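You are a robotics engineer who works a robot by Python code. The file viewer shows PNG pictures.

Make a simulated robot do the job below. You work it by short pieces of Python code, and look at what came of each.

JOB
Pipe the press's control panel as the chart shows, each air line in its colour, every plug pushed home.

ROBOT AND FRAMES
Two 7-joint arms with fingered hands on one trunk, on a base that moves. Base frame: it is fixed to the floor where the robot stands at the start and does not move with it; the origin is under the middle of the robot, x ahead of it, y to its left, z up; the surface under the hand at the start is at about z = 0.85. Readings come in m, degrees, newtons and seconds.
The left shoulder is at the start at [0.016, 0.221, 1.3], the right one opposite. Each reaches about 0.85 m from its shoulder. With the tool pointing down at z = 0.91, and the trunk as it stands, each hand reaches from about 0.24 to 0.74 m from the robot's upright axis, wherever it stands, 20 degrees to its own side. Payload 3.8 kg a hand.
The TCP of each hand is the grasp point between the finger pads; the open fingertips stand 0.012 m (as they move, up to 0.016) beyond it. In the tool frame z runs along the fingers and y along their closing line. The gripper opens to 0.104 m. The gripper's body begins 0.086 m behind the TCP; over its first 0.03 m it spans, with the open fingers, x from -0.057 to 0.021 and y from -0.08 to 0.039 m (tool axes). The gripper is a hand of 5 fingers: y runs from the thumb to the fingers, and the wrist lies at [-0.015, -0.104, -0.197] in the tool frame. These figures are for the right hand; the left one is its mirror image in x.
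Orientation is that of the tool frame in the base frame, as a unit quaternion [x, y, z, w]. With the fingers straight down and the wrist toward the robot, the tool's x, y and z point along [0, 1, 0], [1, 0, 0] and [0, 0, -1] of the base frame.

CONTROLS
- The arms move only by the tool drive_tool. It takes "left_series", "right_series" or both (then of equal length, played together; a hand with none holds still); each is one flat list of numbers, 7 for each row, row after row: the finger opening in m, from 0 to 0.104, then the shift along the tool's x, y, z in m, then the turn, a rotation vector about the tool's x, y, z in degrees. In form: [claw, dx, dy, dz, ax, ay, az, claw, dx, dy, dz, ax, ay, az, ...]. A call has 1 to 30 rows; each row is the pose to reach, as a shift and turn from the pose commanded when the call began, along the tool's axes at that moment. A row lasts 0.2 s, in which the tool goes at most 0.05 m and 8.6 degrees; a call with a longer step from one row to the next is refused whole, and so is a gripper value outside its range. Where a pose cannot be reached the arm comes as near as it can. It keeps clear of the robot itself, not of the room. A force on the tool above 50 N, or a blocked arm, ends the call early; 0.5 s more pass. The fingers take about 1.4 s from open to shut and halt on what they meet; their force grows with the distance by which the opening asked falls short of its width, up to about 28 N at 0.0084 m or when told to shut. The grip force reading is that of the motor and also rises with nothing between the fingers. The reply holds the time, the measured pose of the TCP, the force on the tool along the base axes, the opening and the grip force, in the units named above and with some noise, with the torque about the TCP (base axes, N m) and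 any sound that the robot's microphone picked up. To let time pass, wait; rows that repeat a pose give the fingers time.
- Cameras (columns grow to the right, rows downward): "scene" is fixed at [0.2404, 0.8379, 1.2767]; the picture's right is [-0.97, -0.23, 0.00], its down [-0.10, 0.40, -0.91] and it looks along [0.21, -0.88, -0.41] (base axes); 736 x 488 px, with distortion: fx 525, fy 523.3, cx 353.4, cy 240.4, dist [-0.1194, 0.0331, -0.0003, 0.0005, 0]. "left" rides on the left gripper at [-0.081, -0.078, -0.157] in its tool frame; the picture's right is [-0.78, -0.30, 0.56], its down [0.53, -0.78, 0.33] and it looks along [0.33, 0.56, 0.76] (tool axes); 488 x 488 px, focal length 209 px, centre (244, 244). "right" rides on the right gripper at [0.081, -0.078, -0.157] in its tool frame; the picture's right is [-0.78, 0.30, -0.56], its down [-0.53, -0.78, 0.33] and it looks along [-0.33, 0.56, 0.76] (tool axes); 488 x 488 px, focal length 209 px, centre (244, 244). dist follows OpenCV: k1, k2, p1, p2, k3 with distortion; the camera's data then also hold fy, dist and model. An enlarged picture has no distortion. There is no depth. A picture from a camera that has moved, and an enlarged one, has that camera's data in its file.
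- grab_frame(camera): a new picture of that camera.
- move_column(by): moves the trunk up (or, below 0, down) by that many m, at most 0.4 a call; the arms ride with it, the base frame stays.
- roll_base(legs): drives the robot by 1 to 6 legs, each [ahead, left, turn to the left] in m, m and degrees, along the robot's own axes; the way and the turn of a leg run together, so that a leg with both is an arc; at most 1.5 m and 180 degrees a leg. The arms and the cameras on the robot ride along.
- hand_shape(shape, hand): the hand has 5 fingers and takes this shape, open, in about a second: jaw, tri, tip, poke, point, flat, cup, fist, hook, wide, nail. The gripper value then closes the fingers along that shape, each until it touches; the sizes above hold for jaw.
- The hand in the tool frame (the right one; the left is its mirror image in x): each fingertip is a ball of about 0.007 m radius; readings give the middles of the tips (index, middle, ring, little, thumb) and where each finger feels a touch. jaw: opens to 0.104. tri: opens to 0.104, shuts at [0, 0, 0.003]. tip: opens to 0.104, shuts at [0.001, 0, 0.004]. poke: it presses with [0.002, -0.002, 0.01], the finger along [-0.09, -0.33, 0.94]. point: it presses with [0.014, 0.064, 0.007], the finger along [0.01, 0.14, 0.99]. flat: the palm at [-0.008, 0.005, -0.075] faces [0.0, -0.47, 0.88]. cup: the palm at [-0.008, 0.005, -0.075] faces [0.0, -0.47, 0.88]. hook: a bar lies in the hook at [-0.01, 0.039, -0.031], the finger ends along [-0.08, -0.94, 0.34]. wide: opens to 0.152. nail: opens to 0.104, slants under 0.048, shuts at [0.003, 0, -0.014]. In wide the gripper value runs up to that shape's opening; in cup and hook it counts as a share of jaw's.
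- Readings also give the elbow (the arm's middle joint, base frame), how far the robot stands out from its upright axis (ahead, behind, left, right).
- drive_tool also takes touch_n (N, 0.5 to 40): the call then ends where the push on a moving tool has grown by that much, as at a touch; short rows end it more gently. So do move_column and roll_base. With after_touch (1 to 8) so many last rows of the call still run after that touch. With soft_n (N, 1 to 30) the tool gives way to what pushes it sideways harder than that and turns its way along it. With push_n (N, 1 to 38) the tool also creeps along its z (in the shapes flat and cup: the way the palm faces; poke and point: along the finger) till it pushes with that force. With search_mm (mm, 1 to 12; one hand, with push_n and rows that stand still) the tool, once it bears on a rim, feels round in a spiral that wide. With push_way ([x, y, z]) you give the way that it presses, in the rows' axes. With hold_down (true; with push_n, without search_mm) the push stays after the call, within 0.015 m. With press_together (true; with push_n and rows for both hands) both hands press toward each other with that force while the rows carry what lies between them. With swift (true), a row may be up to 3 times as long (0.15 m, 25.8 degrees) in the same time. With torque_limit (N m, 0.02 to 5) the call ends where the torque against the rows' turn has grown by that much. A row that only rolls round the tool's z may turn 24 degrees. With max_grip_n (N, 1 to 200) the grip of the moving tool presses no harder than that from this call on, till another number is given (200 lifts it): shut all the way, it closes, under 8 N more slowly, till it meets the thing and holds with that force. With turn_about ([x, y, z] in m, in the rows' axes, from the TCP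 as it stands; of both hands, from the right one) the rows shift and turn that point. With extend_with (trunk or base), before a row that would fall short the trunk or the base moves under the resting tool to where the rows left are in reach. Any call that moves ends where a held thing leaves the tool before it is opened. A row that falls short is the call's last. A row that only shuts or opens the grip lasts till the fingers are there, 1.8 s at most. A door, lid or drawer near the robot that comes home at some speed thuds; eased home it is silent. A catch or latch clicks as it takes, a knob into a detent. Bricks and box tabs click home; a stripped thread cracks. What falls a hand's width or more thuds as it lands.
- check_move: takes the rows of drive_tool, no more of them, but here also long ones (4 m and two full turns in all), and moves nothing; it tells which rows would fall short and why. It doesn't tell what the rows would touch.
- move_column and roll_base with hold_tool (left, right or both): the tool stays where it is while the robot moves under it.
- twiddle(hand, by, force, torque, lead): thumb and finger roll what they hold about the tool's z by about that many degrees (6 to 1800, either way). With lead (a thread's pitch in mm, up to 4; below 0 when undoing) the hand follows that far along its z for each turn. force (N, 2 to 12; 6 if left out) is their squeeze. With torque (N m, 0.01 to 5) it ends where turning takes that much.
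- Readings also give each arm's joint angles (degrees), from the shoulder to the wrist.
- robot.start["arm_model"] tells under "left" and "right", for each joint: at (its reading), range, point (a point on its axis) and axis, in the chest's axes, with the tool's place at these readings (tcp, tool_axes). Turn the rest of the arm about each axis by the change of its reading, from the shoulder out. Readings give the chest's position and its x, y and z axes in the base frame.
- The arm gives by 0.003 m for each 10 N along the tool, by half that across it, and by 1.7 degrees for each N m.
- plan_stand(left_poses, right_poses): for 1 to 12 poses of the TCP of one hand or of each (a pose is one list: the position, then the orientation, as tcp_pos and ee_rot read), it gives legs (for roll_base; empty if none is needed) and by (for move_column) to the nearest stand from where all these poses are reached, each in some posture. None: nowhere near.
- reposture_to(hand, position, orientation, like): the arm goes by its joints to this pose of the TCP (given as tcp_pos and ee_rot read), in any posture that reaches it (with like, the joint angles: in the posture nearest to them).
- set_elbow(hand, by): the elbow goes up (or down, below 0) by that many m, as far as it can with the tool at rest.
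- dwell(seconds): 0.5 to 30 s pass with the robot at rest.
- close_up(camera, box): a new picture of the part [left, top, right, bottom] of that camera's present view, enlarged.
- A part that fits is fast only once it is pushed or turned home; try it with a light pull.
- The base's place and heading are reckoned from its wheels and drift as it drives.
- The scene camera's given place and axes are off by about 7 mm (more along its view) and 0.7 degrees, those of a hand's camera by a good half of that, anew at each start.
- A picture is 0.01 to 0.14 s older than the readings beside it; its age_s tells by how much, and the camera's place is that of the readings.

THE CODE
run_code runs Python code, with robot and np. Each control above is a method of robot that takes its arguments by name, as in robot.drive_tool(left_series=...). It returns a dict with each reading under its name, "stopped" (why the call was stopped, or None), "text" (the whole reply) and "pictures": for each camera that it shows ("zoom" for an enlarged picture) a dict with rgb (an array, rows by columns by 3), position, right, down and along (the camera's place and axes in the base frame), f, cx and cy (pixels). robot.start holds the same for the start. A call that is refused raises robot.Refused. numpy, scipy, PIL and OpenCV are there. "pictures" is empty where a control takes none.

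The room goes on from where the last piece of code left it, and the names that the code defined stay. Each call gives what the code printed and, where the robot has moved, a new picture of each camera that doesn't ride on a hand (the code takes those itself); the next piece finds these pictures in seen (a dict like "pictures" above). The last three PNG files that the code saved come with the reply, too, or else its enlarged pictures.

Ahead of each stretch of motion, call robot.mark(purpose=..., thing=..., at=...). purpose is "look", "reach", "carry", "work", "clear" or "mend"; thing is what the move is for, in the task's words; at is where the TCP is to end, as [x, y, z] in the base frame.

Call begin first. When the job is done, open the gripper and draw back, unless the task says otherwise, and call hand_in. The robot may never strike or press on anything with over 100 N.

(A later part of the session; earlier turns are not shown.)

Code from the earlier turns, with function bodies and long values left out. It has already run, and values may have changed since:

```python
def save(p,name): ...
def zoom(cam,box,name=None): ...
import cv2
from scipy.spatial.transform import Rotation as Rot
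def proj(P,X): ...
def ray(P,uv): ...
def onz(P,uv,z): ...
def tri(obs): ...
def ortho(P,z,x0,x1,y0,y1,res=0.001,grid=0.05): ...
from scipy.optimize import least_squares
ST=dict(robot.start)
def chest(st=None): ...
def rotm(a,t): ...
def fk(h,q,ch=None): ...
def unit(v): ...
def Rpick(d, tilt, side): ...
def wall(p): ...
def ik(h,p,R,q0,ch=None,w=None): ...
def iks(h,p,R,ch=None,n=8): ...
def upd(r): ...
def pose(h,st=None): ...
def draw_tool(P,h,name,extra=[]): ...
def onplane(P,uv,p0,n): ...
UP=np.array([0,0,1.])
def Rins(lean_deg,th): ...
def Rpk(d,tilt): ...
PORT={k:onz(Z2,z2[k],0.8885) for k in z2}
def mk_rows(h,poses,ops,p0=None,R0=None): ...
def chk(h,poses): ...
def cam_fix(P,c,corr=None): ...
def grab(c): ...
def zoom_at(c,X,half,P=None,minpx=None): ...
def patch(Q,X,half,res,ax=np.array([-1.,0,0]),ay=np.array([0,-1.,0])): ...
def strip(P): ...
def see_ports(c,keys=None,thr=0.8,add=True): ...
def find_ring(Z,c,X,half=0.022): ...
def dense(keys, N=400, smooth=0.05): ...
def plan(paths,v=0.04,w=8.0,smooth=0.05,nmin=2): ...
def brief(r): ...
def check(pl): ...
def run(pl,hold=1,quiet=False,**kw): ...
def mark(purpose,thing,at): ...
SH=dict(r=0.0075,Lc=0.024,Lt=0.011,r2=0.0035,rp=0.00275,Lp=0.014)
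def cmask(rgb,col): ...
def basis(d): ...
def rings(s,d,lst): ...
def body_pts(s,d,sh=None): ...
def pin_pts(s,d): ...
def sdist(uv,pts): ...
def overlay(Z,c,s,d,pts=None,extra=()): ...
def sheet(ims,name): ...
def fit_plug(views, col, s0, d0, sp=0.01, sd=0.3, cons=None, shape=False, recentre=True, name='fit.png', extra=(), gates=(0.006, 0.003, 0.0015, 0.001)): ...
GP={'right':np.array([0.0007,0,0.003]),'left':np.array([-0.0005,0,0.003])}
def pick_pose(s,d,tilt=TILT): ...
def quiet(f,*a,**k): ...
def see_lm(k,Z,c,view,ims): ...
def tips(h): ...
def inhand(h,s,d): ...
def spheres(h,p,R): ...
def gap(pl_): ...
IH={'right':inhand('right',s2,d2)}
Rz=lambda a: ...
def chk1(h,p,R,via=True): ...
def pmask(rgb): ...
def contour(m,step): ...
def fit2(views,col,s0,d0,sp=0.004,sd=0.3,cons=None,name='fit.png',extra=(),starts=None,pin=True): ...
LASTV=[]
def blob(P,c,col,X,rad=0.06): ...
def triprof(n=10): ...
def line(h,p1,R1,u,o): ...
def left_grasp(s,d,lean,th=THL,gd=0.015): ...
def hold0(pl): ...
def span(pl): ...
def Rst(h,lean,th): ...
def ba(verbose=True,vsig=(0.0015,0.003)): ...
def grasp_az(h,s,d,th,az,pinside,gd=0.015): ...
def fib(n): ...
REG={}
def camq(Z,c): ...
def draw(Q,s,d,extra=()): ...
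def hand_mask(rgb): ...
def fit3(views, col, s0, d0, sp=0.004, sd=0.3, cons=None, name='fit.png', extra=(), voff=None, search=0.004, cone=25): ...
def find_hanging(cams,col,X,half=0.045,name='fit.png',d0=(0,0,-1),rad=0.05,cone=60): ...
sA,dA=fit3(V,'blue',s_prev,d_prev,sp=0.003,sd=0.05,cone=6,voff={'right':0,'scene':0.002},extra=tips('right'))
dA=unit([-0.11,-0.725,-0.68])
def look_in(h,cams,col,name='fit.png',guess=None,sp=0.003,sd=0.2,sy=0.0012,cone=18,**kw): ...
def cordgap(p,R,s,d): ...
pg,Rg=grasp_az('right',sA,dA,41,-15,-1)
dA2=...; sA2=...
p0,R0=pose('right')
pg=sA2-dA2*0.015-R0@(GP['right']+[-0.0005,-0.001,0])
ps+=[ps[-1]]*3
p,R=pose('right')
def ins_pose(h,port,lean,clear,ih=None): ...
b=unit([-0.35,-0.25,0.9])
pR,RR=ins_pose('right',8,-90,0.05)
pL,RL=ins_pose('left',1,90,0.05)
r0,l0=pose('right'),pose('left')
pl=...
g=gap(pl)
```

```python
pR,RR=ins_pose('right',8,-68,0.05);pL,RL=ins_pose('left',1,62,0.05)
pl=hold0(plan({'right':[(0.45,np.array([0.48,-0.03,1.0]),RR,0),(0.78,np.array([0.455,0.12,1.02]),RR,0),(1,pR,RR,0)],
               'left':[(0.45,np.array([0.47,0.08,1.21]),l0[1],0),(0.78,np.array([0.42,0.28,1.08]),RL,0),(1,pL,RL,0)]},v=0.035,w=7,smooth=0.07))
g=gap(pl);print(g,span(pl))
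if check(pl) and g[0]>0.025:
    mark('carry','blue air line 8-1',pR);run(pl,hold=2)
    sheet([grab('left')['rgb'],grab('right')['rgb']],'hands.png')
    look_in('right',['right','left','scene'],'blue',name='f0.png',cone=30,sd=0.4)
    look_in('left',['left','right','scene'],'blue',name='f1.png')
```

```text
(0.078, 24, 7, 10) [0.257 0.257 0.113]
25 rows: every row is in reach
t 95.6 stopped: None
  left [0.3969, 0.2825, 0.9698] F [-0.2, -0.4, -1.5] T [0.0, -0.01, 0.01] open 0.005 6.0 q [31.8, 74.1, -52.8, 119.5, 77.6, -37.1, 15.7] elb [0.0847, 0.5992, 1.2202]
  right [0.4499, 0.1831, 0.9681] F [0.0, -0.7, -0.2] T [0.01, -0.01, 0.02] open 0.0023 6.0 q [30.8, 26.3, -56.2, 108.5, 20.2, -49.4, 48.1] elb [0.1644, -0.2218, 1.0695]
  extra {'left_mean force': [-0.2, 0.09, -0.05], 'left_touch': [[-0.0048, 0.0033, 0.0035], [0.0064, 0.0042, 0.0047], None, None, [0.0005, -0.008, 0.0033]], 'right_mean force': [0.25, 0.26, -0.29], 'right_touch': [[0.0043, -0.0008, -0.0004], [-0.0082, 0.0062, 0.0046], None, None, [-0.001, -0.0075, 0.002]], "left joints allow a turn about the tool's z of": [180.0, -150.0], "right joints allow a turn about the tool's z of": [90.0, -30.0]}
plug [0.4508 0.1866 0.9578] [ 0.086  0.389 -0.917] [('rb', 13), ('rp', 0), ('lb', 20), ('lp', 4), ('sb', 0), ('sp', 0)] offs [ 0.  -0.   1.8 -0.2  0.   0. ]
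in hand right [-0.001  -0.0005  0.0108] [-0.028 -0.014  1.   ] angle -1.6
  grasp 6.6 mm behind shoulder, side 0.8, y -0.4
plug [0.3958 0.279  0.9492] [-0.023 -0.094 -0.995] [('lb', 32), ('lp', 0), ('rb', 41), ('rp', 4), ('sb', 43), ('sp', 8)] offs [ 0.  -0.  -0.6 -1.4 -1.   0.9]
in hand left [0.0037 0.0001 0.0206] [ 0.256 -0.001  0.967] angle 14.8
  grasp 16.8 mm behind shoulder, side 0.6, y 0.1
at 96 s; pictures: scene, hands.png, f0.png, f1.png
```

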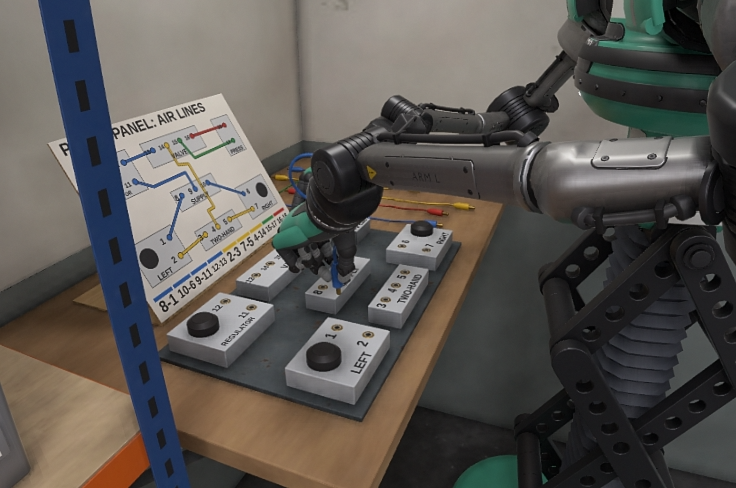

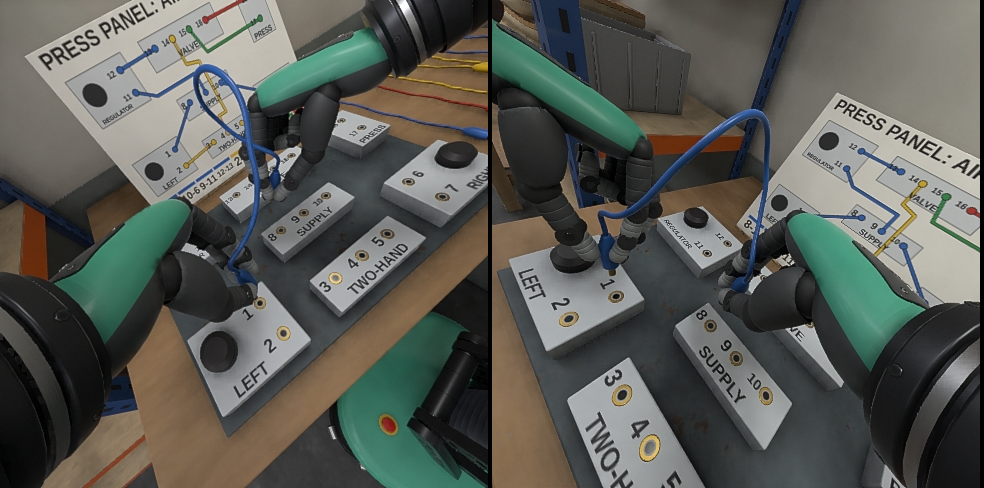

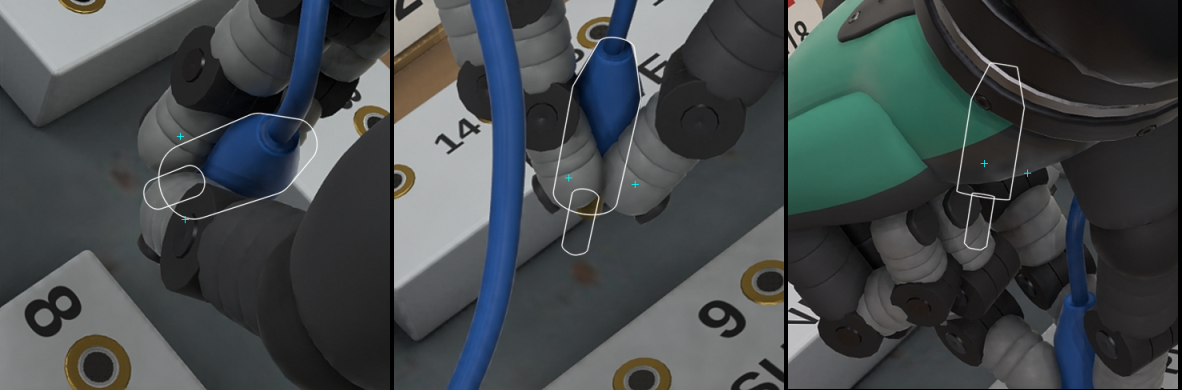

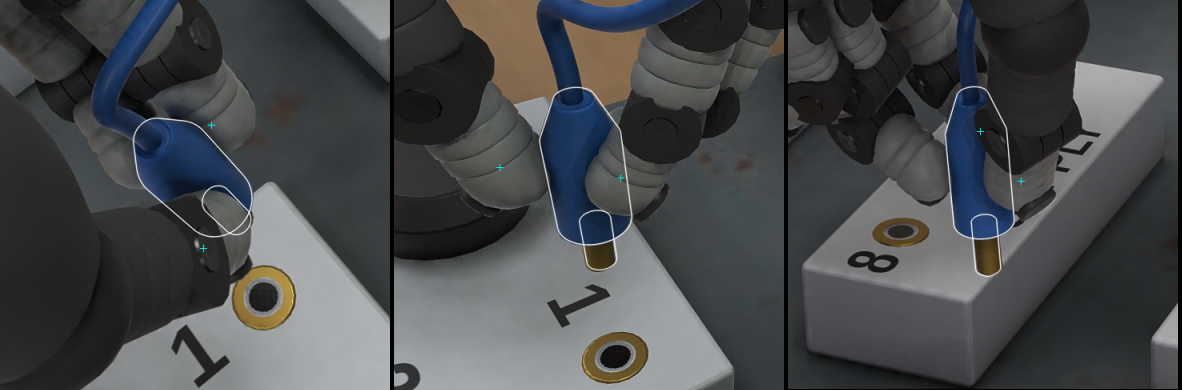

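```python
def register(c,keys=None,thr=0.88):
    REG.pop(c,None);P=grab(c);ob=[]
    for k in (keys or PORT):
        Z=zoom_at(c,PORT[k],0.025,P)
        if Z is None: continue
        uv,s,Y,im=find_ring(Z,c,PORT[k])
        if s>thr and np.linalg.norm(Y-PORT[k])<0.011: ob.append((k,cam_fix(strip(Z),c),uv))
    if not ob: print(c,'no ports');return None
    def res(e,raw=False):
        r=[]
        for k,Q,uv in ob:
            o,d=ray(cam_fix(Q,c,e),uv);v=PORT[k]-o;r.append(v-d*(v@d))
        return np.array(r) if raw else np.r_[np.ravel(r)/0.00015,e[:3]/0.002,e[3:]/0.004]
    e=least_squares(res,np.zeros(6),loss='soft_l1',f_scale=2,x_scale=0.001).x;REG[c]=e
    Q=ob[0][1];M=np.stack([Q['right'],Q['down'],Q['along']],1);dR=M@Rot.from_rotvec(e[3:]).as_matrix()@M.T;dt=M@e[:3]
    WT[c]=(dR,Q['position']+dt-dR@Q['position'])
    p=pose(c)[0] if c!='scene' else PORT[9]
    print(c,'ports',[o[0] for o in ob],'max err mm %.2f'%(np.linalg.norm(res(e,True),axis=1).max()*1e3),'tcp true-read mm',((dR@p+WT[c][1]-p)*1e3).round(1));return e
WT={}
_upd=upd
def upd(r):
    REG.clear();WT.clear();return _upd(r)
def tpose(h):
    p,R=pose(h)
    return (WT[h][0]@p+WT[h][1],WT[h][0]@R) if h in WT else (p,R)
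register('left');register('right')
X=pose('right')[0];ZA=zoom_at('right',X,0.03);ZB=zoom_at('left',X,0.03);sheet([ZA['rgb'],ZB['rgb']],'a.png')
```

```text
left ports [1, 2, 3, 4, 5, 6, 7, 8, 9, 10, 13, 16, 17, 18] max err mm 0.10 tcp true-read mm [ 0.9 -0.1 -1. ]
right ports [1, 2, 3, 4, 8, 9, 10, 11, 12] max err mm 0.08 tcp true-read mm [ 0.8 -2.4 -0.8]
at 96 s; pictures: a.png
```

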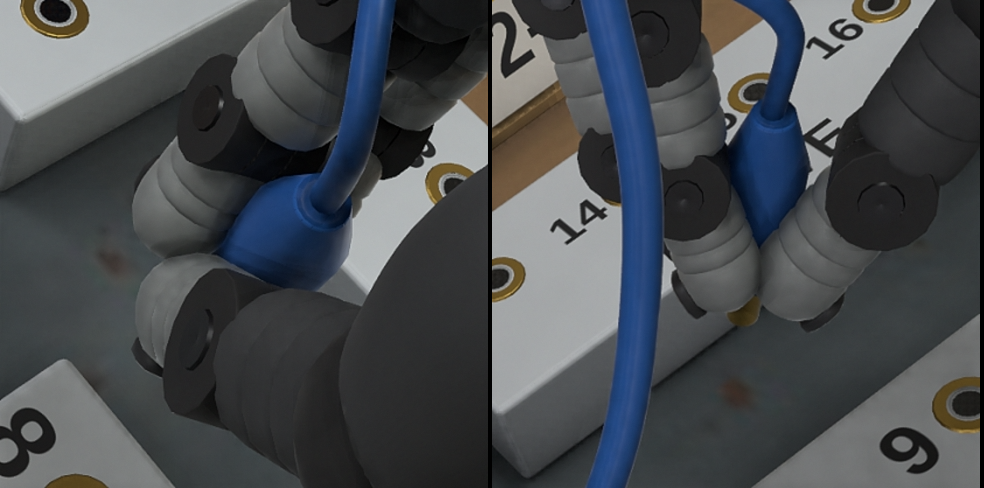

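```python
QA,QB=camq(ZA,'right'),camq(ZB,'left');rear,e=tri([(QA,(322,203)),(QB,(283,118))]);print(rear,e)
o,dd=ray(QB,(250,316));b_=(rear-o)@dd;disc=b_**2-((rear-o)@(rear-o)-0.0465**2);p,R=tpose('right')
ims=[]
for sg in(1,-1):
    tip=o+dd*(b_+sg*np.sqrt(max(disc,0)));d=unit(tip-rear);s=rear+d*0.034;print(sg,'s',s,'d',d,'tool',R.T@(s-p),R.T@d)
    for t in ST['right_touch']:
        if t: v=p+R@np.array(t)-s;print('   touch: along %.1f radial %.1f'%(v@d*1e3,np.linalg.norm(v-d*(v@d))*1e3))
    ims+=[draw(QA,s,d),draw(QB,s,d)]
sheet(ims,'a.png')
```

```text
[0.4467 0.1742 0.988 ] [0.00012850793994176522, 0.0001285079399417994]
1 s [0.4543 0.1784 0.9551] d [ 0.2232  0.1245 -0.9668] tool [-0.0076 -0.0007  0.0104] [-0.3243  0.0009  0.946 ]
   touch: along -14.1 radial 7.8
   touch: along -5.3 radial 7.3
   touch: along -10.1 radial 7.6
-1 s [0.4269 0.2014 0.9924] d [-0.5824  0.8021  0.1318] tool [ 0.0362 -0.0075 -0.0162] [ 0.9663 -0.1975  0.1648]
   touch: along -29.6 radial 20.9
   touch: along -42.2 radial 28.5
   touch: along -33.0 radial 25.1
at 96 s; pictures: a.png
```

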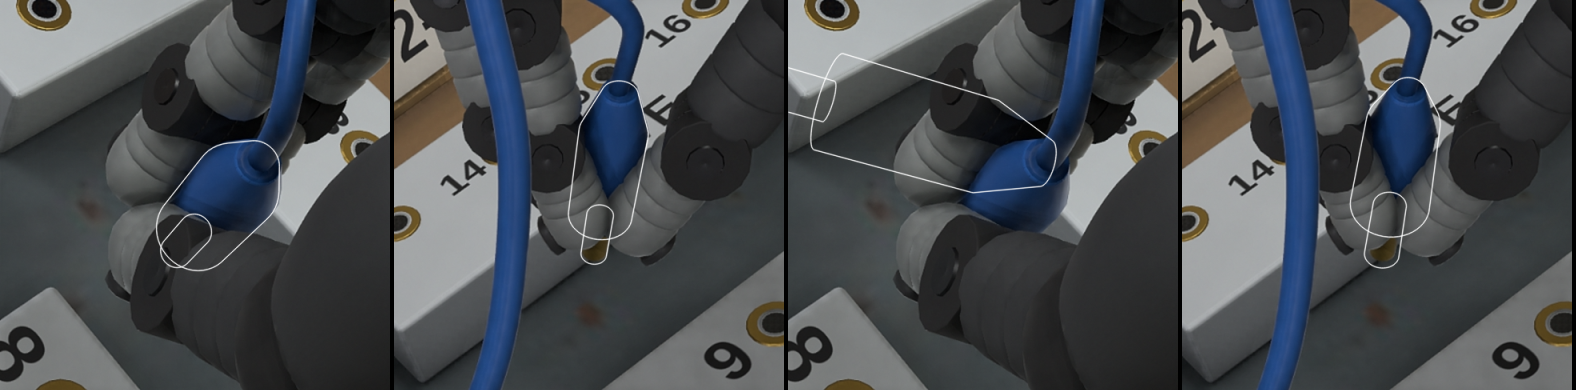

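```python
IH['right']=(np.array([-0.0076,-0.0007,0.0104]),unit([-0.3243,0.0009,0.946]))
def cmd(h,p,R):
    if h not in WT: return p,R
    A,t=WT[h];return A.T@(p-t),A.T@R
def look_in(h,cams,col,name='fit.png',guess=None,sp=0.003,sd=0.2,cone=15,loose=0.0025,**kw):
    p,R=tpose(h);a,b=guess or IH[h];s=p+R@a;d=R@b
    V=[(zoom_at(c,s-d*0.008,0.035),c) for c in cams];LASTV[:]=V
    T=[np.array(t) for t in (ST.get(h+'_touch') or []) if t]
    def cons(s,d):
        a=R.T@(s-p);b=R.T@d;out=[0.]
        for t in T: v=t-a;out.append((np.linalg.norm(v-b*(v@b))-0.0068)/0.0015)
        return out
    good=lambda c:c=='scene' or c in REG
    vo={c:(0 if c==h else (0.0004 if good(c) and good(h) else loose)) for c in cams}
    s,d=fit3(V,col,s,d,sp=sp,sd=sd,cons=cons,name=name,cone=cone,voff=vo,**kw)
    a,b=R.T@(s-p),R.T@d;IH[h]=(a,b)
    print('  in hand',h,a.round(4),b.round(3),'angle %.1f'%np.degrees(np.arctan2(b[0],b[2])),'touch along/radial',[(round((t-a)@b*1e3,1),round(np.linalg.norm(np.cross(t-a,b))*1e3,1)) for t in T]);return s,d
look_in('left',['left','right','scene'],'blue',name=None)
pR,RR=cmd('right',*ins_pose('right',8,-68,0.009));pL,RL=cmd('left',*ins_pose('left',1,62,0.007))
pl=hold0(plan({'right':[(1,pR,RR,0)],'left':[(1,pL,RL,0)]},v=0.012,w=4));g=gap(pl);print(g)
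if check(pl) and g[0]>0.02:
    mark('carry','blue air line 8-1',pL);run(pl,hold=2)
    register('left');register('right')
    sL,dL=look_in('left',['left','right','scene'],'blue',name='f0.png',extra=[PORT[1]]);print('tip-port',(sL+dL*0.014-PORT[1])*1e3)
    sR,dR_=look_in('right',['right','left','scene'],'blue',name='f1.png',extra=[PORT[8]],cone=8,sd=0.08,sp=0.0015);print('tip-port',(sR+dR_*0.014-PORT[8])*1e3)
```

```text
plug [0.397  0.2788 0.9476] [-0.024 -0.096 -0.995] [('lb', 32), ('lp', 0), ('rb', 46), ('rp', 4), ('sb', 43), ('sp', 8)] offs [ 0.   0.   0.1 -0.   0.  -0.2]
  in hand left [0.0039 0.0004 0.0211] [0.253 0.001 0.968] angle 14.6 touch along/radial [(np.float64(-19.2), np.float64(5.0)), (np.float64(-15.2), np.float64(7.6)), (np.float64(-18.1), np.float64(8.5))]
(0.063, 5, 8, 8)
6 rows: every row is in reach
t 97.2 stopped: None
  left [0.4001, 0.2825, 0.9289] F [0.1, -0.7, 0.0] T [0.01, -0.01, 0.02] open 0.005 6.6 q [30.5, 69.2, -55.4, 116.6, 65.6, -38.2, 19.0] elb [0.0916, 0.5903, 1.1977]
  right [0.4463, 0.1866, 0.9197] F [0.3, -0.3, -0.6] T [0.02, -0.02, 0.03] open 0.0023 6.5 q [36.5, 20.9, -59.5, 97.1, 31.0, -57.9, 45.1] elb [0.1922, -0.1938, 1.0815]
  extra {'left_mean force': [-0.14, 0.13, -0.08], 'left_touch': [[-0.0055, 0.0025, 0.0027], [0.0064, 0.0042, 0.0046], None, None, [0.0017, -0.0081, 0.0031]], 'right_mean force': [-0.28, -0.01, -0.09], 'right_touch': [[0.0038, -0.0012, -0.0007], [-0.0075, 0.0064, 0.0056], None, None, [-0.0009, -0.0065, 0.0017]], "left joints allow a turn about the tool's z of": [180.0, -150.0], "right joints allow a turn about the tool's z of": [130.0, -120.0]}
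left ports [2, 3, 4, 5, 6, 7, 8, 9, 10, 17, 18] max err mm 0.10 tcp true-read mm [-0.8 -0.4 -0.6]
right ports [2, 3, 4, 10, 11, 12] max err mm 0.04 tcp true-read mm [ 0.5 -3.  -0.9]
plug [0.4011 0.2794 0.9059] [-0.006 -0.044 -0.999] [('lb', 22), ('lp', 2), ('rb', 29), ('rp', 2), ('sb', 45), ('sp', 4)] offs [-0.  -0.   0.1  0.2  0.   0.1]
  in hand left [0.0043 0.0027 0.022 ] [0.218 0.015 0.976] angle 12.6 touch along/radial [(np.float64(-21.0), np.float64(5.4)), (np.float64(-16.5), np.float64(6.1)), (np.float64(-19.2), np.float64(10.7))]
tip-port [ 1.8997 -2.5749  7.0995]
plug [0.4477 0.1812 0.9072] [-0.063  0.008 -0.998] [('rb', 22), ('rp', 0), ('lb', 19), ('lp', 4), ('sb', 0), ('sp', 0)] offs [ 0. -0. -0.  0.  0.  0.]
  in hand right [-0.0062 -0.      0.0101] [-0.301 -0.052  0.952] angle -17.5 touch along/radial [(np.float64(-13.2), np.float64(6.6)), (np.float64(-4.2), np.float64(6.7)), (np.float64(-9.2), np.float64(7.4))]
tip-port [-1.3956 -0.5212  8.4112]
at 97 s; pictures: scene, f0.png, f1.png
```

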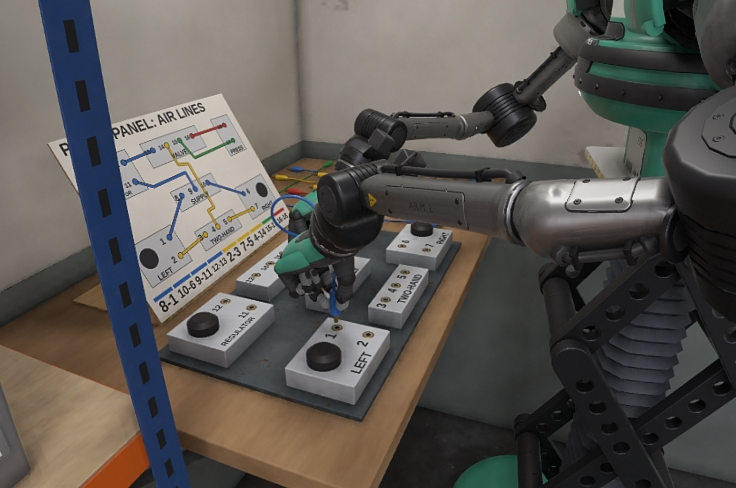

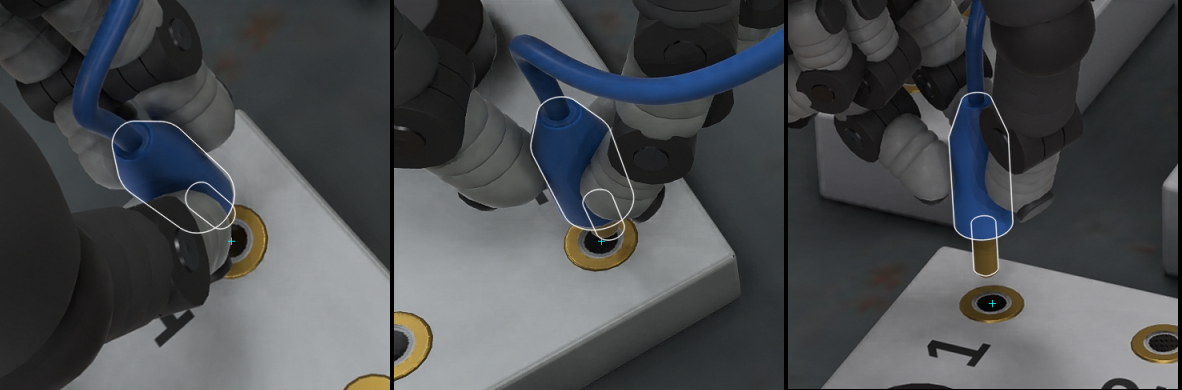

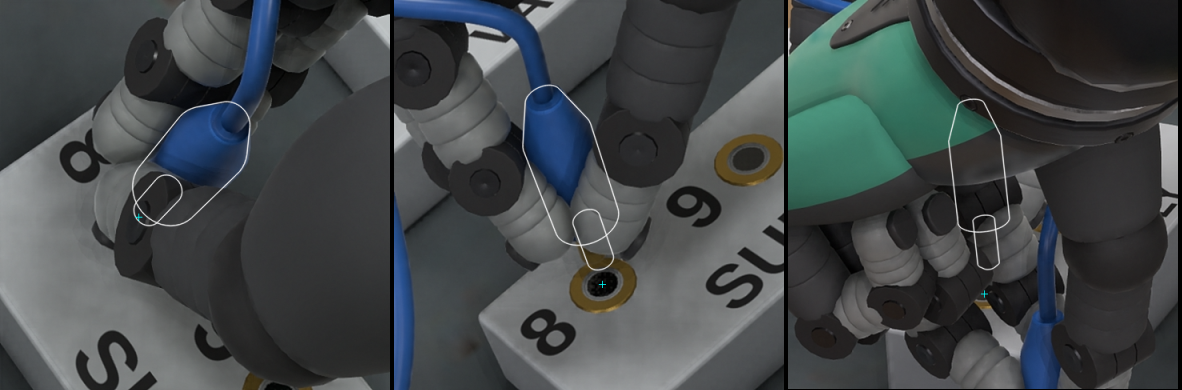

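```python
def descend(h,port,s,d,depths,touch=5,**kw):
    # depths: height of the pin tip over the port for each row; the first rows also take out offset and tilt
    p,R=pose(h);pt,Rt=tpose(h);tip=s+d*SH['Lp'];v=np.cross(d,[0,0,-1.]);ps=[]
    for i,z in enumerate(depths):
        a=min(1,(i+1)/2);dR=Rot.from_rotvec(v*a).as_matrix();tgt=np.r_[(tip+(PORT[port]-tip)*a)[:2],PORT[port][2]+z]
        ps.append((p+(tgt-tip)+(dR-np.eye(3))@(pt-tip),dR@R))
    SEAT[h]=ps[-1][0][2]-depths[-1]-SH['Lp']
    mark('work','plug into port %d'%port,[ps[-1][0][0],ps[-1][0][1],SEAT[h]])
    r=run({h:(ps,[0.0]*len(ps))},hold=0,touch_n=touch,**kw);print('   above seat mm %.1f'%((pose(h)[0][2]-SEAT[h])*1e3));return r
SEAT={}
descend('left',1,sL,dL,[0.0055,0.004,0.0025,0.001,-0.001,-0.003,-0.0055,-0.008,-0.011,-0.014,-0.016])
register('left');register('right')
sL,dL=look_in('left',['left','right','scene'],'blue',name='f0.png',extra=[PORT[1]]);print('tip-port',(sL+dL*0.014-PORT[1])*1e3)
```

```text
t 99.8 stopped: stopped in row 10 (left hand): the force on the tool changed by as much as was asked; the commanded pose now lies on the row's line, as far along as the tool got
  left [0.4002, 0.2833, 0.9152] F [1.0, 0.4, -2.9] T [0.01, -0.03, -0.03] open 0.0043 8.9 q [29.6, 68.0, -56.1, 116.5, 59.8, -39.1, 21.6] elb [0.0933, 0.5889, 1.1925]
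  right [0.4466, 0.1867, 0.9196] F [-0.1, 0.3, -0.1] T [0.03, 0.02, 0.0] open 0.0023 6.6 q [36.5, 20.9, -59.5, 97.1, 31.0, -57.8, 45.1] elb [0.1922, -0.1938, 1.0815]
  extra {'left_touch': [[-0.0065, 0.0029, 0.0028], [0.0052, 0.0053, 0.0075], None, None, [0.0002, -0.0089, 0.003]], 'right_touch': [[0.0052, 0.0047, -0.0116], [-0.0087, 0.0063, 0.0048], None, None, [-0.0003, -0.0061, 0.0017]], "left joints allow a turn about the tool's z of": [180.0, -150.0], 'stopped in row 10 (left hand)': "the force on the tool changed by as much as was asked; the commanded pose now lies on the row's line, as far along as the tool got"}
   above seat mm 7.3
left ports [2, 3, 4, 5, 6, 9, 10, 17, 18] max err mm 0.06 tcp true-read mm [ 1.1 -0.4  0.3]
right ports [2, 3, 4, 10, 11, 12] max err mm 0.04 tcp true-read mm [ 0.7 -3.  -0.9]
plug [0.3987 0.2798 0.8921] [-0.124 -0.12  -0.985] [('lb', 13), ('lp', 6), ('rb', 13), ('rp', 4), ('sb', 19), ('sp', 8)] offs [ 0.  -0.  -0.4 -0.2 -0.3  0.4]
  in hand left [ 0.0012 -0.0005  0.0237] [ 0.049 -0.039  0.998] angle 2.8 touch along/radial [(np.float64(-21.4), np.float64(7.1)), (np.float64(-16.2), np.float64(7.0)), (np.float64(-20.4), np.float64(9.2))]
tip-port [-2.0667 -3.2155 -6.4837]
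at 100 s; pictures: scene, f0.png
```

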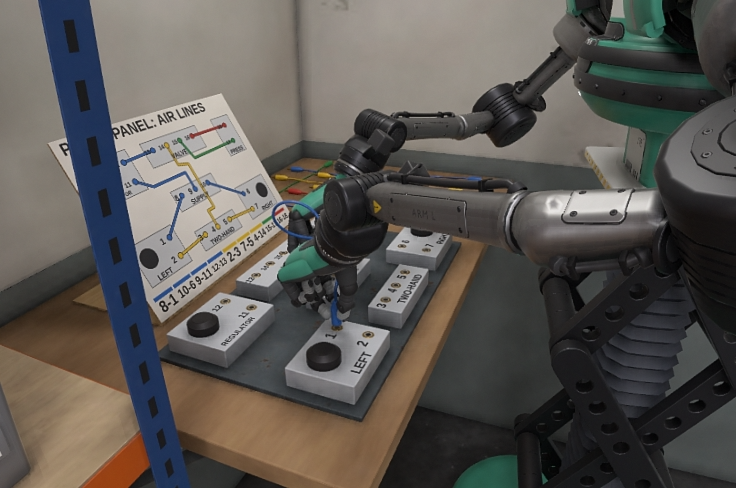

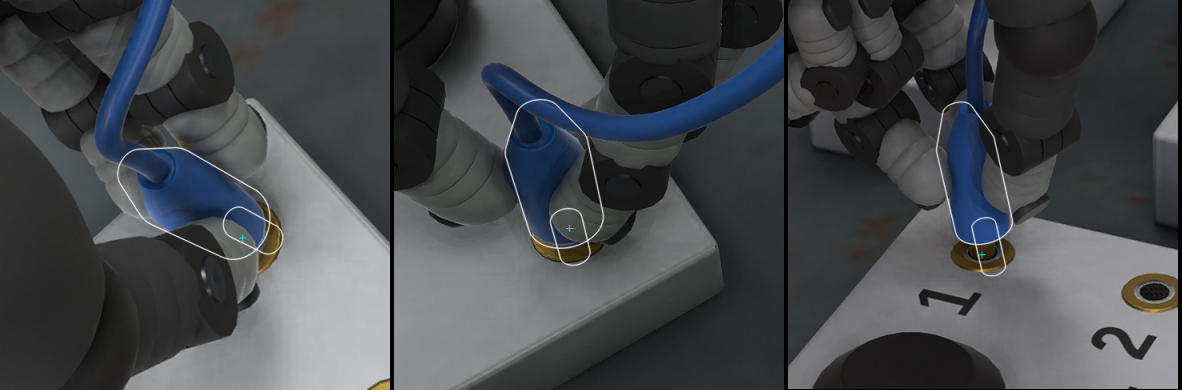

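```python
def press(h,port,F=12,n=7,grip=15):
    p,R=pose(h);mark('work','press plug home in port %d'%port,[p[0],p[1],SEAT[h]])
    r=run({h:([(p,R)]*n,[0.0]*n)},hold=0,push_n=F,push_way=[float(a) for a in R.T@[0,0,-1.]],max_grip_n=grip);print('   above seat mm %.1f'%((pose(h)[0][2]-SEAT[h])*1e3));return r
def show_port(port,cams=('left','right','scene'),name='f0.png',half=0.03,seated=True):
    ims=[]
    for c in cams:
        Z=zoom_at(c,PORT[port]+[0,0,0.012],half)
        if Z is None: continue
        Q=camq(Z,c);im=np.ascontiguousarray(Z['rgb']).copy()
        if seated:
            for X in body_pts(PORT[port],np.array([0,0,-1.]))[::4]:
                uv=proj(Q,X)-.5;cv2.circle(im,(int(round(uv[0])),int(round(uv[1]))),1,(255,255,255),-1)
        if im.shape[1]>520:
            c0=int(np.clip(proj(Q,PORT[port])[0]-244,0,im.shape[1]-488));im=im[:,c0:c0+488]
        ims.append(cv2.resize(im,None,fx=0.8,fy=0.8,interpolation=cv2.INTER_AREA))
    sheet(ims,name)
r=press('left',1);print([l for l in r['text'].split('\n') if ':' not in l or 'push' in l or 'heard' in l])
register('left');register('right');show_port(1)
```

```text
t 101.3 stopped: None
  left [0.3983, 0.2829, 0.9106] F [-0.5, -0.4, 11.7] T [0.01, -0.03, 0.0] open 0.0042 14.6 q [29.2, 67.4, -56.2, 115.7, 59.3, -38.4, 21.3] elb [0.0945, 0.5892, 1.1896]
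  right [0.4455, 0.1864, 0.9194] F [-0.5, -0.1, -1.1] T [-0.01, 0.01, 0.02] open 0.0006 8.3 q [36.5, 20.9, -59.5, 97.1, 30.9, -57.8, 45.1] elb [0.1922, -0.1938, 1.0815]
  extra {'left_mean force': [-0.01, 0.37, 8.67], 'left_touch': [[-0.005, 0.0027, 0.0033], [0.0065, 0.0053, 0.0075], None, None, [-0.0009, -0.0064, 0.0023]], 'right_mean force': [0.03, -0.03, -0.2], 'right_touch': [[0.0038, 0.0052, -0.0126], [-0.007, 0.0059, 0.0052], None, None, [-0.0008, -0.0058, 0.0021]], "left joints allow a turn about the tool's z of": [180.0, -150.0]}
   above seat mm 2.7
[]
left ports [2, 3, 4, 5, 6, 9, 10, 17, 18] max err mm 0.06 tcp true-read mm [-0.  -0.2  0.6]
right ports [2, 3, 4, 10, 11, 12] max err mm 0.04 tcp true-read mm [-0.3 -4.4  0.1]
at 101 s; pictures: scene, f0.png
```

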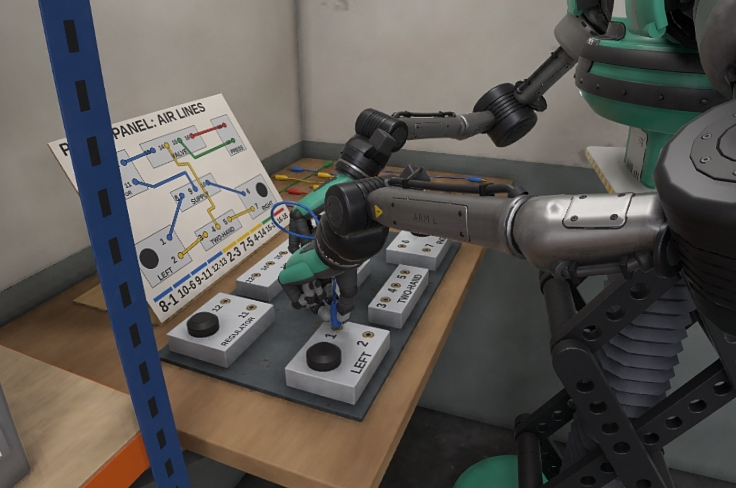

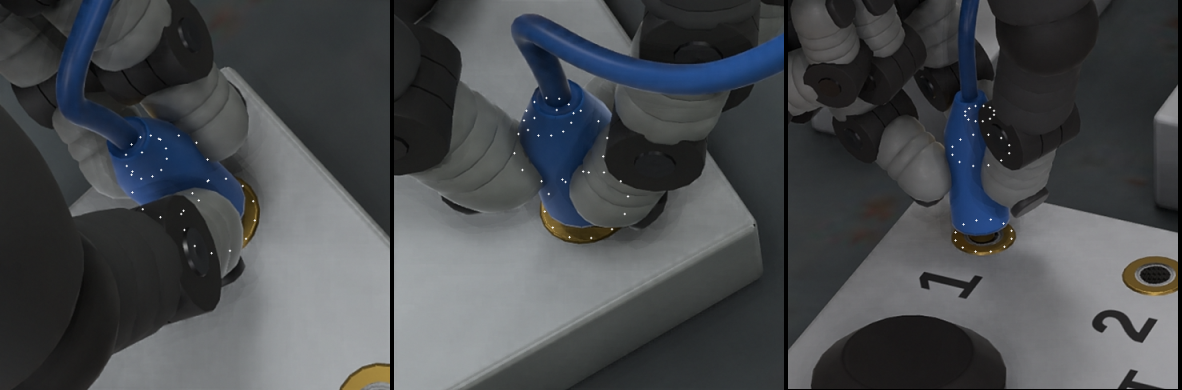

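```python
X=pose('right')[0];ZA=zoom_at('right',X,0.03);ZB=zoom_at('left',X,0.03);sheet([ZA['rgb'],ZB['rgb']],'a.png')
Zc=zoom_at('scene',PORT[1]+[0,0,0.01],0.02,minpx=20);save(Zc,'b.png')
```

```text
at 101 s; pictures: a.png, b.png
```

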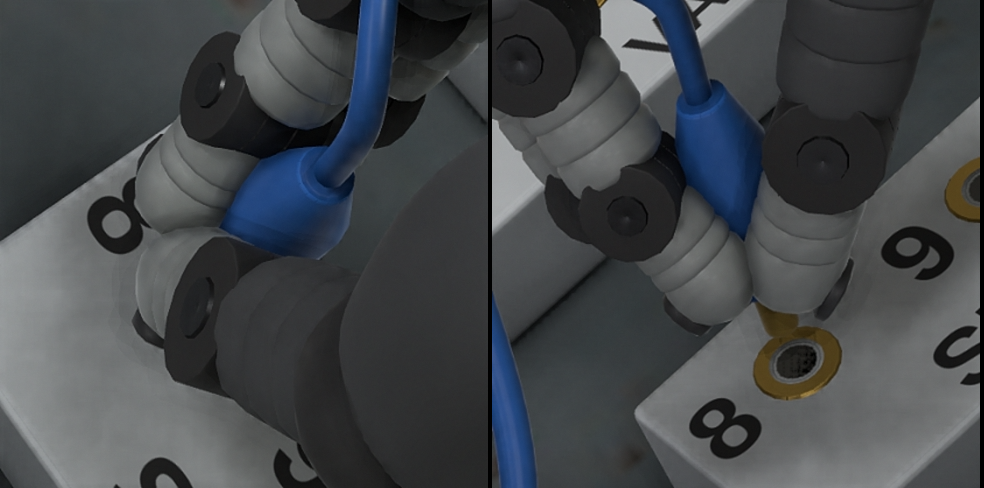

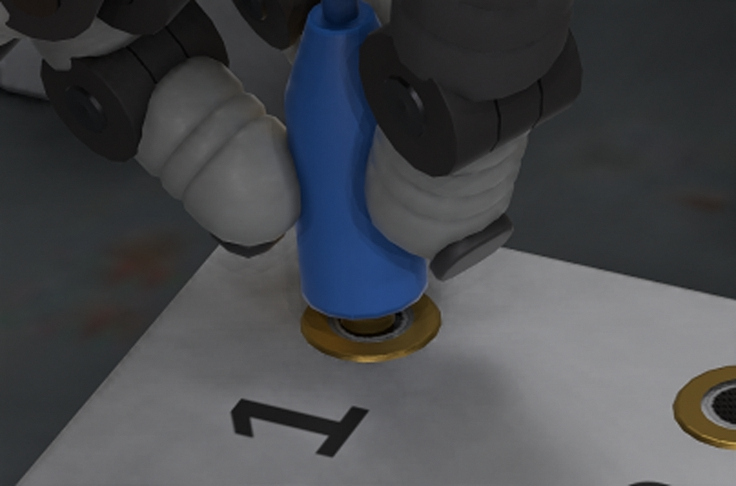

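```python
def press(h,port,F=12,n=7,grip=15,shift=(0,0,0),**kw):
    p,R=pose(h);mark('work','press plug home in port %d'%port,[p[0],p[1],SEAT[h]])
    ps=[(p+np.array(shift)*min(1,(i+1)/2),R) for i in range(n)]
    r=run({h:(ps,[0.0]*n)},hold=0,push_n=F,push_way=[float(a) for a in R.T@[0,0,-1.]],max_grip_n=grip,**kw);print('   above seat mm %.1f'%((pose(h)[0][2]-SEAT[h])*1e3));return r
r=press('left',1,F=20,n=7,grip=22,shift=(-0.0012,0,0))
Zc=zoom_at('scene',PORT[1]+[0,0,0.01],0.02,minpx=20);save(Zc,'b.png')
```

```text
t 103.2 stopped: None
  left [0.397, 0.2843, 0.9032] F [-3.4, 3.5, 19.4] T [0.05, -0.12, -0.02] open 0.0038 21.5 q [28.5, 67.1, -56.5, 115.1, 58.4, -37.5, 21.3] elb [0.0942, 0.5879, 1.1868]
  right [0.4447, 0.1875, 0.9208] F [0.4, -0.8, -0.7] T [0.0, 0.02, -0.02] open 0.0006 8.6 q [36.5, 20.9, -59.5, 97.1, 30.9, -57.8, 45.1] elb [0.1922, -0.1938, 1.0815]
  extra {'left_mean force': [-0.83, 1.24, 16.3], 'left_touch': [[-0.0061, 0.0021, 0.0008], [0.0044, 0.0063, 0.0091], None, None, [0.0005, -0.0056, 0.0023]], 'right_mean force': [0.08, -0.16, -0.13], 'right_touch': [[0.0042, 0.0052, -0.0113], [-0.0065, 0.0061, 0.0047], None, None, [0.0004, -0.0063, 0.002]], "left joints allow a turn about the tool's z of": [180.0, -150.0], 'heard': 'snap'}
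   above seat mm -4.7
at 103 s; pictures: scene, b.png
```

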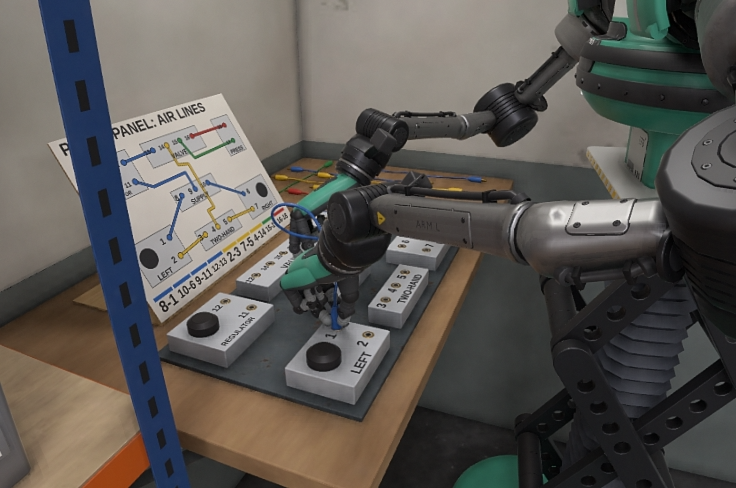

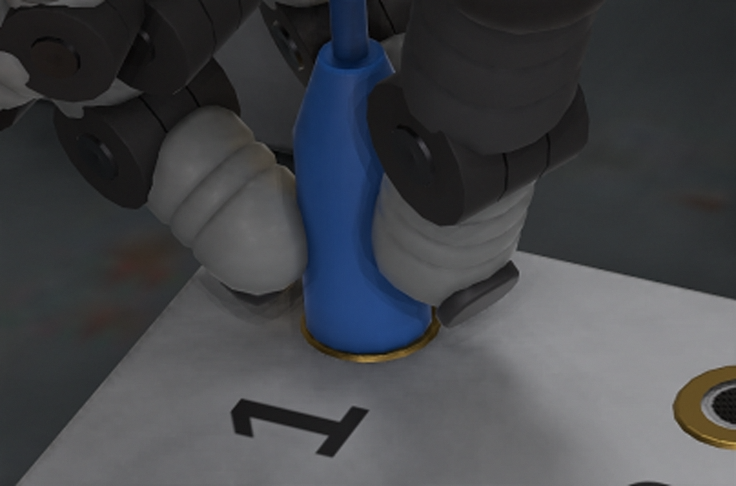

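```python
def pull(h,port,F=4):
    p,R=pose(h);f0=max(0,ST[h+'_force'][2]);base=f0*0.00036
    zs=[base*0.5,base*0.9,base+0.001,base+0.0018,base+0.0025]
    mark('work','light pull on plug in port %d'%port,p+[0,0,zs[-1]])
    r=run({h:([(p+[0,0,z],R) for z in zs],[0.0]*len(zs))},hold=0,touch_n=min(40,f0+F),quiet=True)
    print('pull: F',r[h+'_force'],'rose mm %.1f'%((pose(h)[0][2]-p[2])*1e3),'stopped',bool(r['stopped']),r.get('heard'));return r
r=pull('left',1)
Zc=zoom_at('scene',PORT[1]+[0,0,0.01],0.02,minpx=20);save(Zc,'b.png')
```

```text
pull: F [-1.2, -0.4, 1.8] rose mm 2.4 stopped False None
at 105 s; pictures: scene, b.png
```

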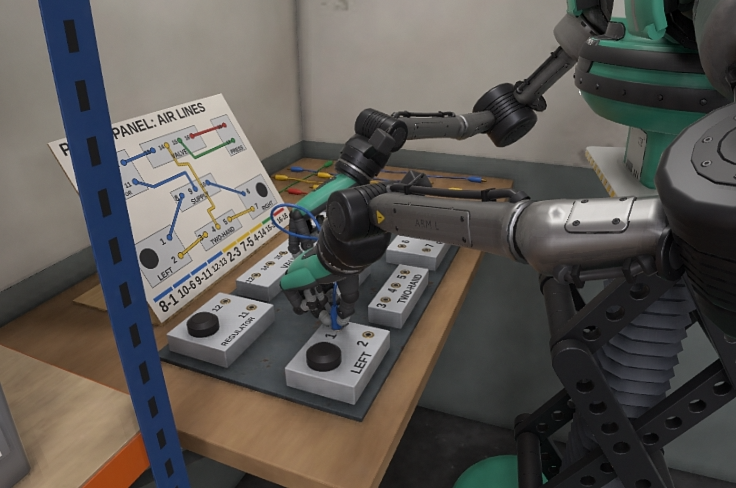

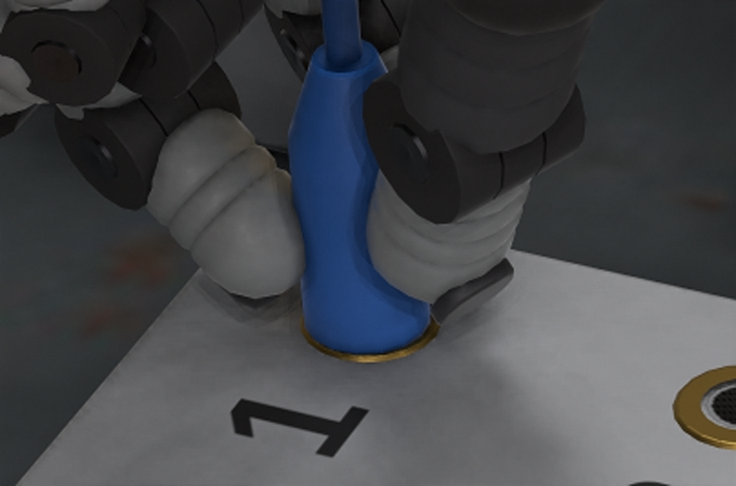

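```python
def pull(h,port,F=4):
    p,R=pose(h);f0=max(0,ST[h+'_force'][2]);base=f0*0.00054
    zs=([base*0.4,base*0.8] if f0>4 else [])+[base+0.0005,base+0.0015,base+0.0024,base+0.0024]
    mark('work','light pull on plug in port %d'%port,p+[0,0,zs[-1]*0.3])
    r=run({h:([(p+[0,0,z],R) for z in zs],[0.0]*len(zs))},hold=0,quiet=True)
    print('pull: F',r[h+'_force'],r.get(h+'_mean force'),'rose mm %.1f'%((pose(h)[0][2]-p[2])*1e3),'stopped',r['stopped'],r.get('heard'));return r
def release(h,port,lean,to=None,op=0.03):
    p,R=pose(h);l=np.array([np.cos(np.radians(lean)),np.sin(np.radians(lean)),0]);f=ST[h+'_force'][2]*0.0004
    p=p+[0,0,f];ps=[(p,R)]*3+[(p+l*a+UP*b,R) for a,b in[(0.003,0.004),(0.011,0.012),(0.022,0.024),(0.031,0.036),(0.035,0.042)]]
    mark('clear','plug in port %d'%port,ps[-1][0]);return run({h:(ps,[op]*len(ps))},hold=0,quiet=True)
r=pull('left',1)
if r['left_force'][2]<-1.5:
    r=release('left',1,62);brief(r)
    register('left');register('right');show_port(1,name='f0.png')
    sR,dR_=look_in('right',['right','left','scene'],'blue',name='f1.png',extra=[PORT[8]],cone=10,sd=0.1,sp=0.002);print('tip-port',(sR+dR_*0.014-PORT[8])*1e3)
```

```text
pull: F [-5.9, 0.4, -4.0] None rose mm -1.2 stopped None None
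t 107.8 stopped: None
  left [0.4126, 0.3142, 0.9485] F [-0.1, 0.8, 0.7] T [0.02, -0.01, -0.01] open 0.0302 0.0 q [32.3, 72.3, -53.2, 115.8, 70.9, -40.9, 14.1] elb [0.0887, 0.5987, 1.2127]
  right [0.4463, 0.1874, 0.9203] F [0.3, 0.8, 0.2] T [-0.02, -0.01, 0.03] open 0.0001 9.0 q [36.5, 20.9, -59.5, 97.1, 30.9, -57.8, 45.1] elb [0.1922, -0.1938, 1.0815]
  extra {'right_touch': [[0.0035, 0.004, -0.0118], [-0.0072, 0.0061, 0.0062], None, None, [0.0002, -0.0062, 0.0025]], "left joints allow a turn about the tool's z of": [180.0, -150.0]}
left ports [2, 3, 4, 5, 6, 9, 10, 12, 13, 17] max err mm 0.07 tcp true-read mm [-1.1 -0.7 -0.9]
right ports [2, 3, 4, 10, 11, 12] max err mm 0.07 tcp true-read mm [ 1.  -2.3 -0.5]
plug [0.448  0.1842 0.9096] [-0.131  0.145 -0.981] [('rb', 7), ('lb', 11), ('lp', 4), ('sp', 11)] offs [ 0.  -0.   0.1  0.2 -0.   0. ]
  in hand right [-0.0045  0.0004  0.0093] [-0.152 -0.064  0.986] angle -8.7 touch along/radial [(np.float64(-22.3), np.float64(5.1)), (np.float64(-3.0), np.float64(6.4)), (np.float64(-7.0), np.float64(7.9))]
tip-port [-1.9627  4.4484 11.0067]
at 108 s; pictures: scene, f0.png, f1.png
```

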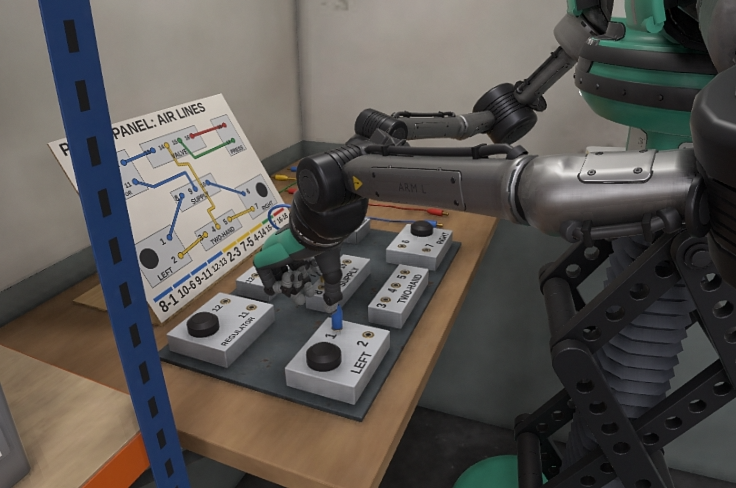

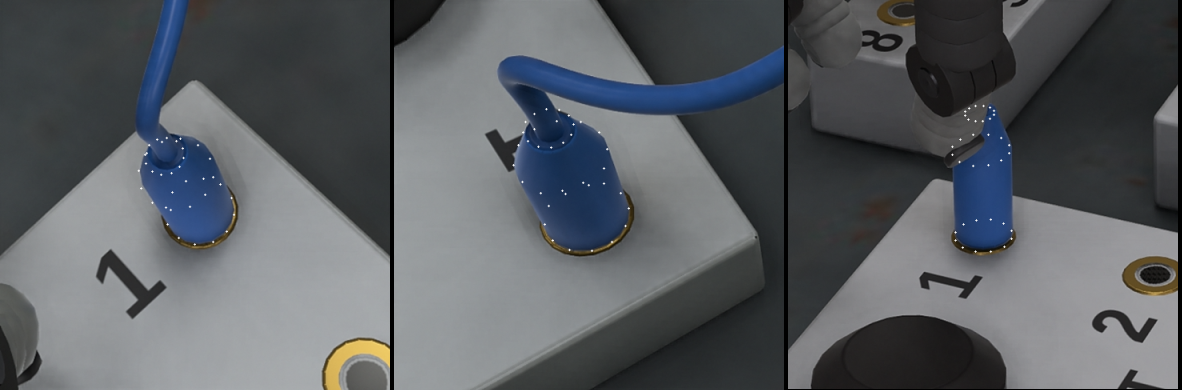

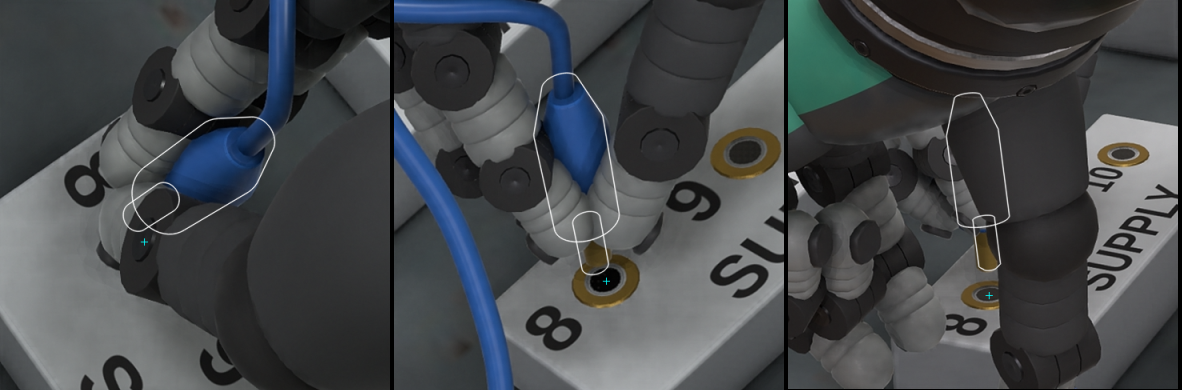

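```python
X=PORT[8]+[0,0,0.028];ZA=zoom_at('right',X,0.028);ZB=zoom_at('left',X,0.028);ZC=zoom_at('scene',PORT[8]+[0,0,0.01],0.02,minpx=20);sheet([ZA['rgb'],ZB['rgb'],ZC['rgb'][:,124:612]],'a.png')
```

```text
at 108 s; pictures: a.png
```

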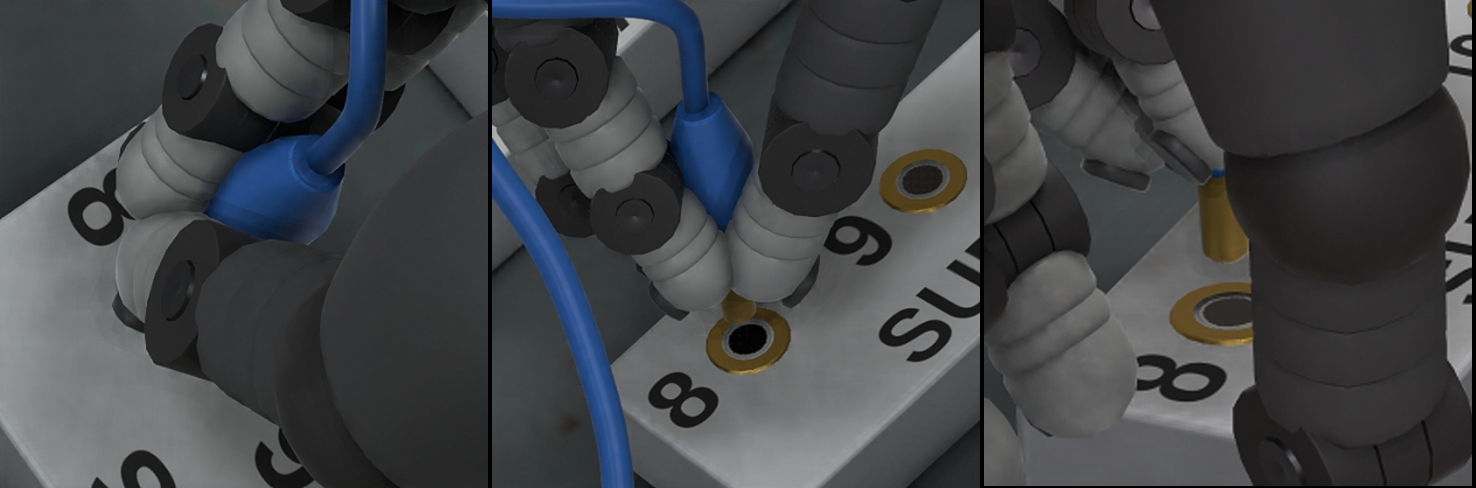

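```python
QA,QB,QC=camq(ZA,'right'),camq(ZB,'left'),camq(ZC,'scene')
rear,e1=tri([(QA,(319,168)),(QB,(204,106))]);tip,e2=tri([(QB,(247,311)),(QC,(365,254))]);d=unit(tip-rear)
print((rear-PORT[8])*1e3,(tip-PORT[8])*1e3,np.linalg.norm(tip-rear),d,e1,e2)
s=tip-d*0.014;sheet([draw(Q,s,d) for Q in(QA,QB,QC)],'a.png')
p,R=tpose('right');IH['right']=(R.T@(s-p),R.T@d);print(IH['right'])
if 0.045<np.linalg.norm(tip-rear)<0.051:
    descend('right',8,s,d,[0.007,0.005,0.003,0.001,-0.001,-0.003,-0.005,-0.007,-0.009],touch=6)
    register('left');register('right');show_port(8)
```

```text
[ 3.1818 -2.6689 55.3599] [0.563  0.1506 8.3808] 0.04713641999731693 [-0.0556  0.0598 -0.9967] [0.0005220254562963636, 0.0005220254562963429] [9.935920234769343e-05, 9.935920234791228e-05]
(array([-0.0085,  0.0006,  0.0104]), array([-0.2579, -0.0268,  0.9658]))
t 110.1 stopped: None
  left [0.4127, 0.3138, 0.9481] F [0.0, -0.1, -1.4] T [-0.01, 0.01, -0.02] open 0.0302 0.0 q [32.3, 72.3, -53.2, 115.7, 70.9, -40.9, 14.1] elb [0.0887, 0.5987, 1.2127]
  right [0.4444, 0.1882, 0.9037] F [1.4, 0.8, 2.8] T [0.0, -0.03, 0.04] open 0.0001 8.9 q [35.6, 19.8, -61.6, 96.6, 24.2, -57.8, 46.5] elb [0.1835, -0.1892, 1.0719]
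  extra {'right_touch': [None, [-0.0067, 0.0057, 0.0041], None, None, [0.0005, -0.0047, 0.0025]], "right joints allow a turn about the tool's z of": [90.0, -120.0]}
   above seat mm 6.1
left ports [2, 3, 4, 5, 6, 10, 12] max err mm 0.04 tcp true-read mm [-0.7 -0.6  0.2]
right ports [2, 3, 4, 10, 11, 12] max err mm 0.05 tcp true-read mm [ 1.2 -2.7 -0.2]
at 110 s; pictures: scene, a.png, f0.png
```

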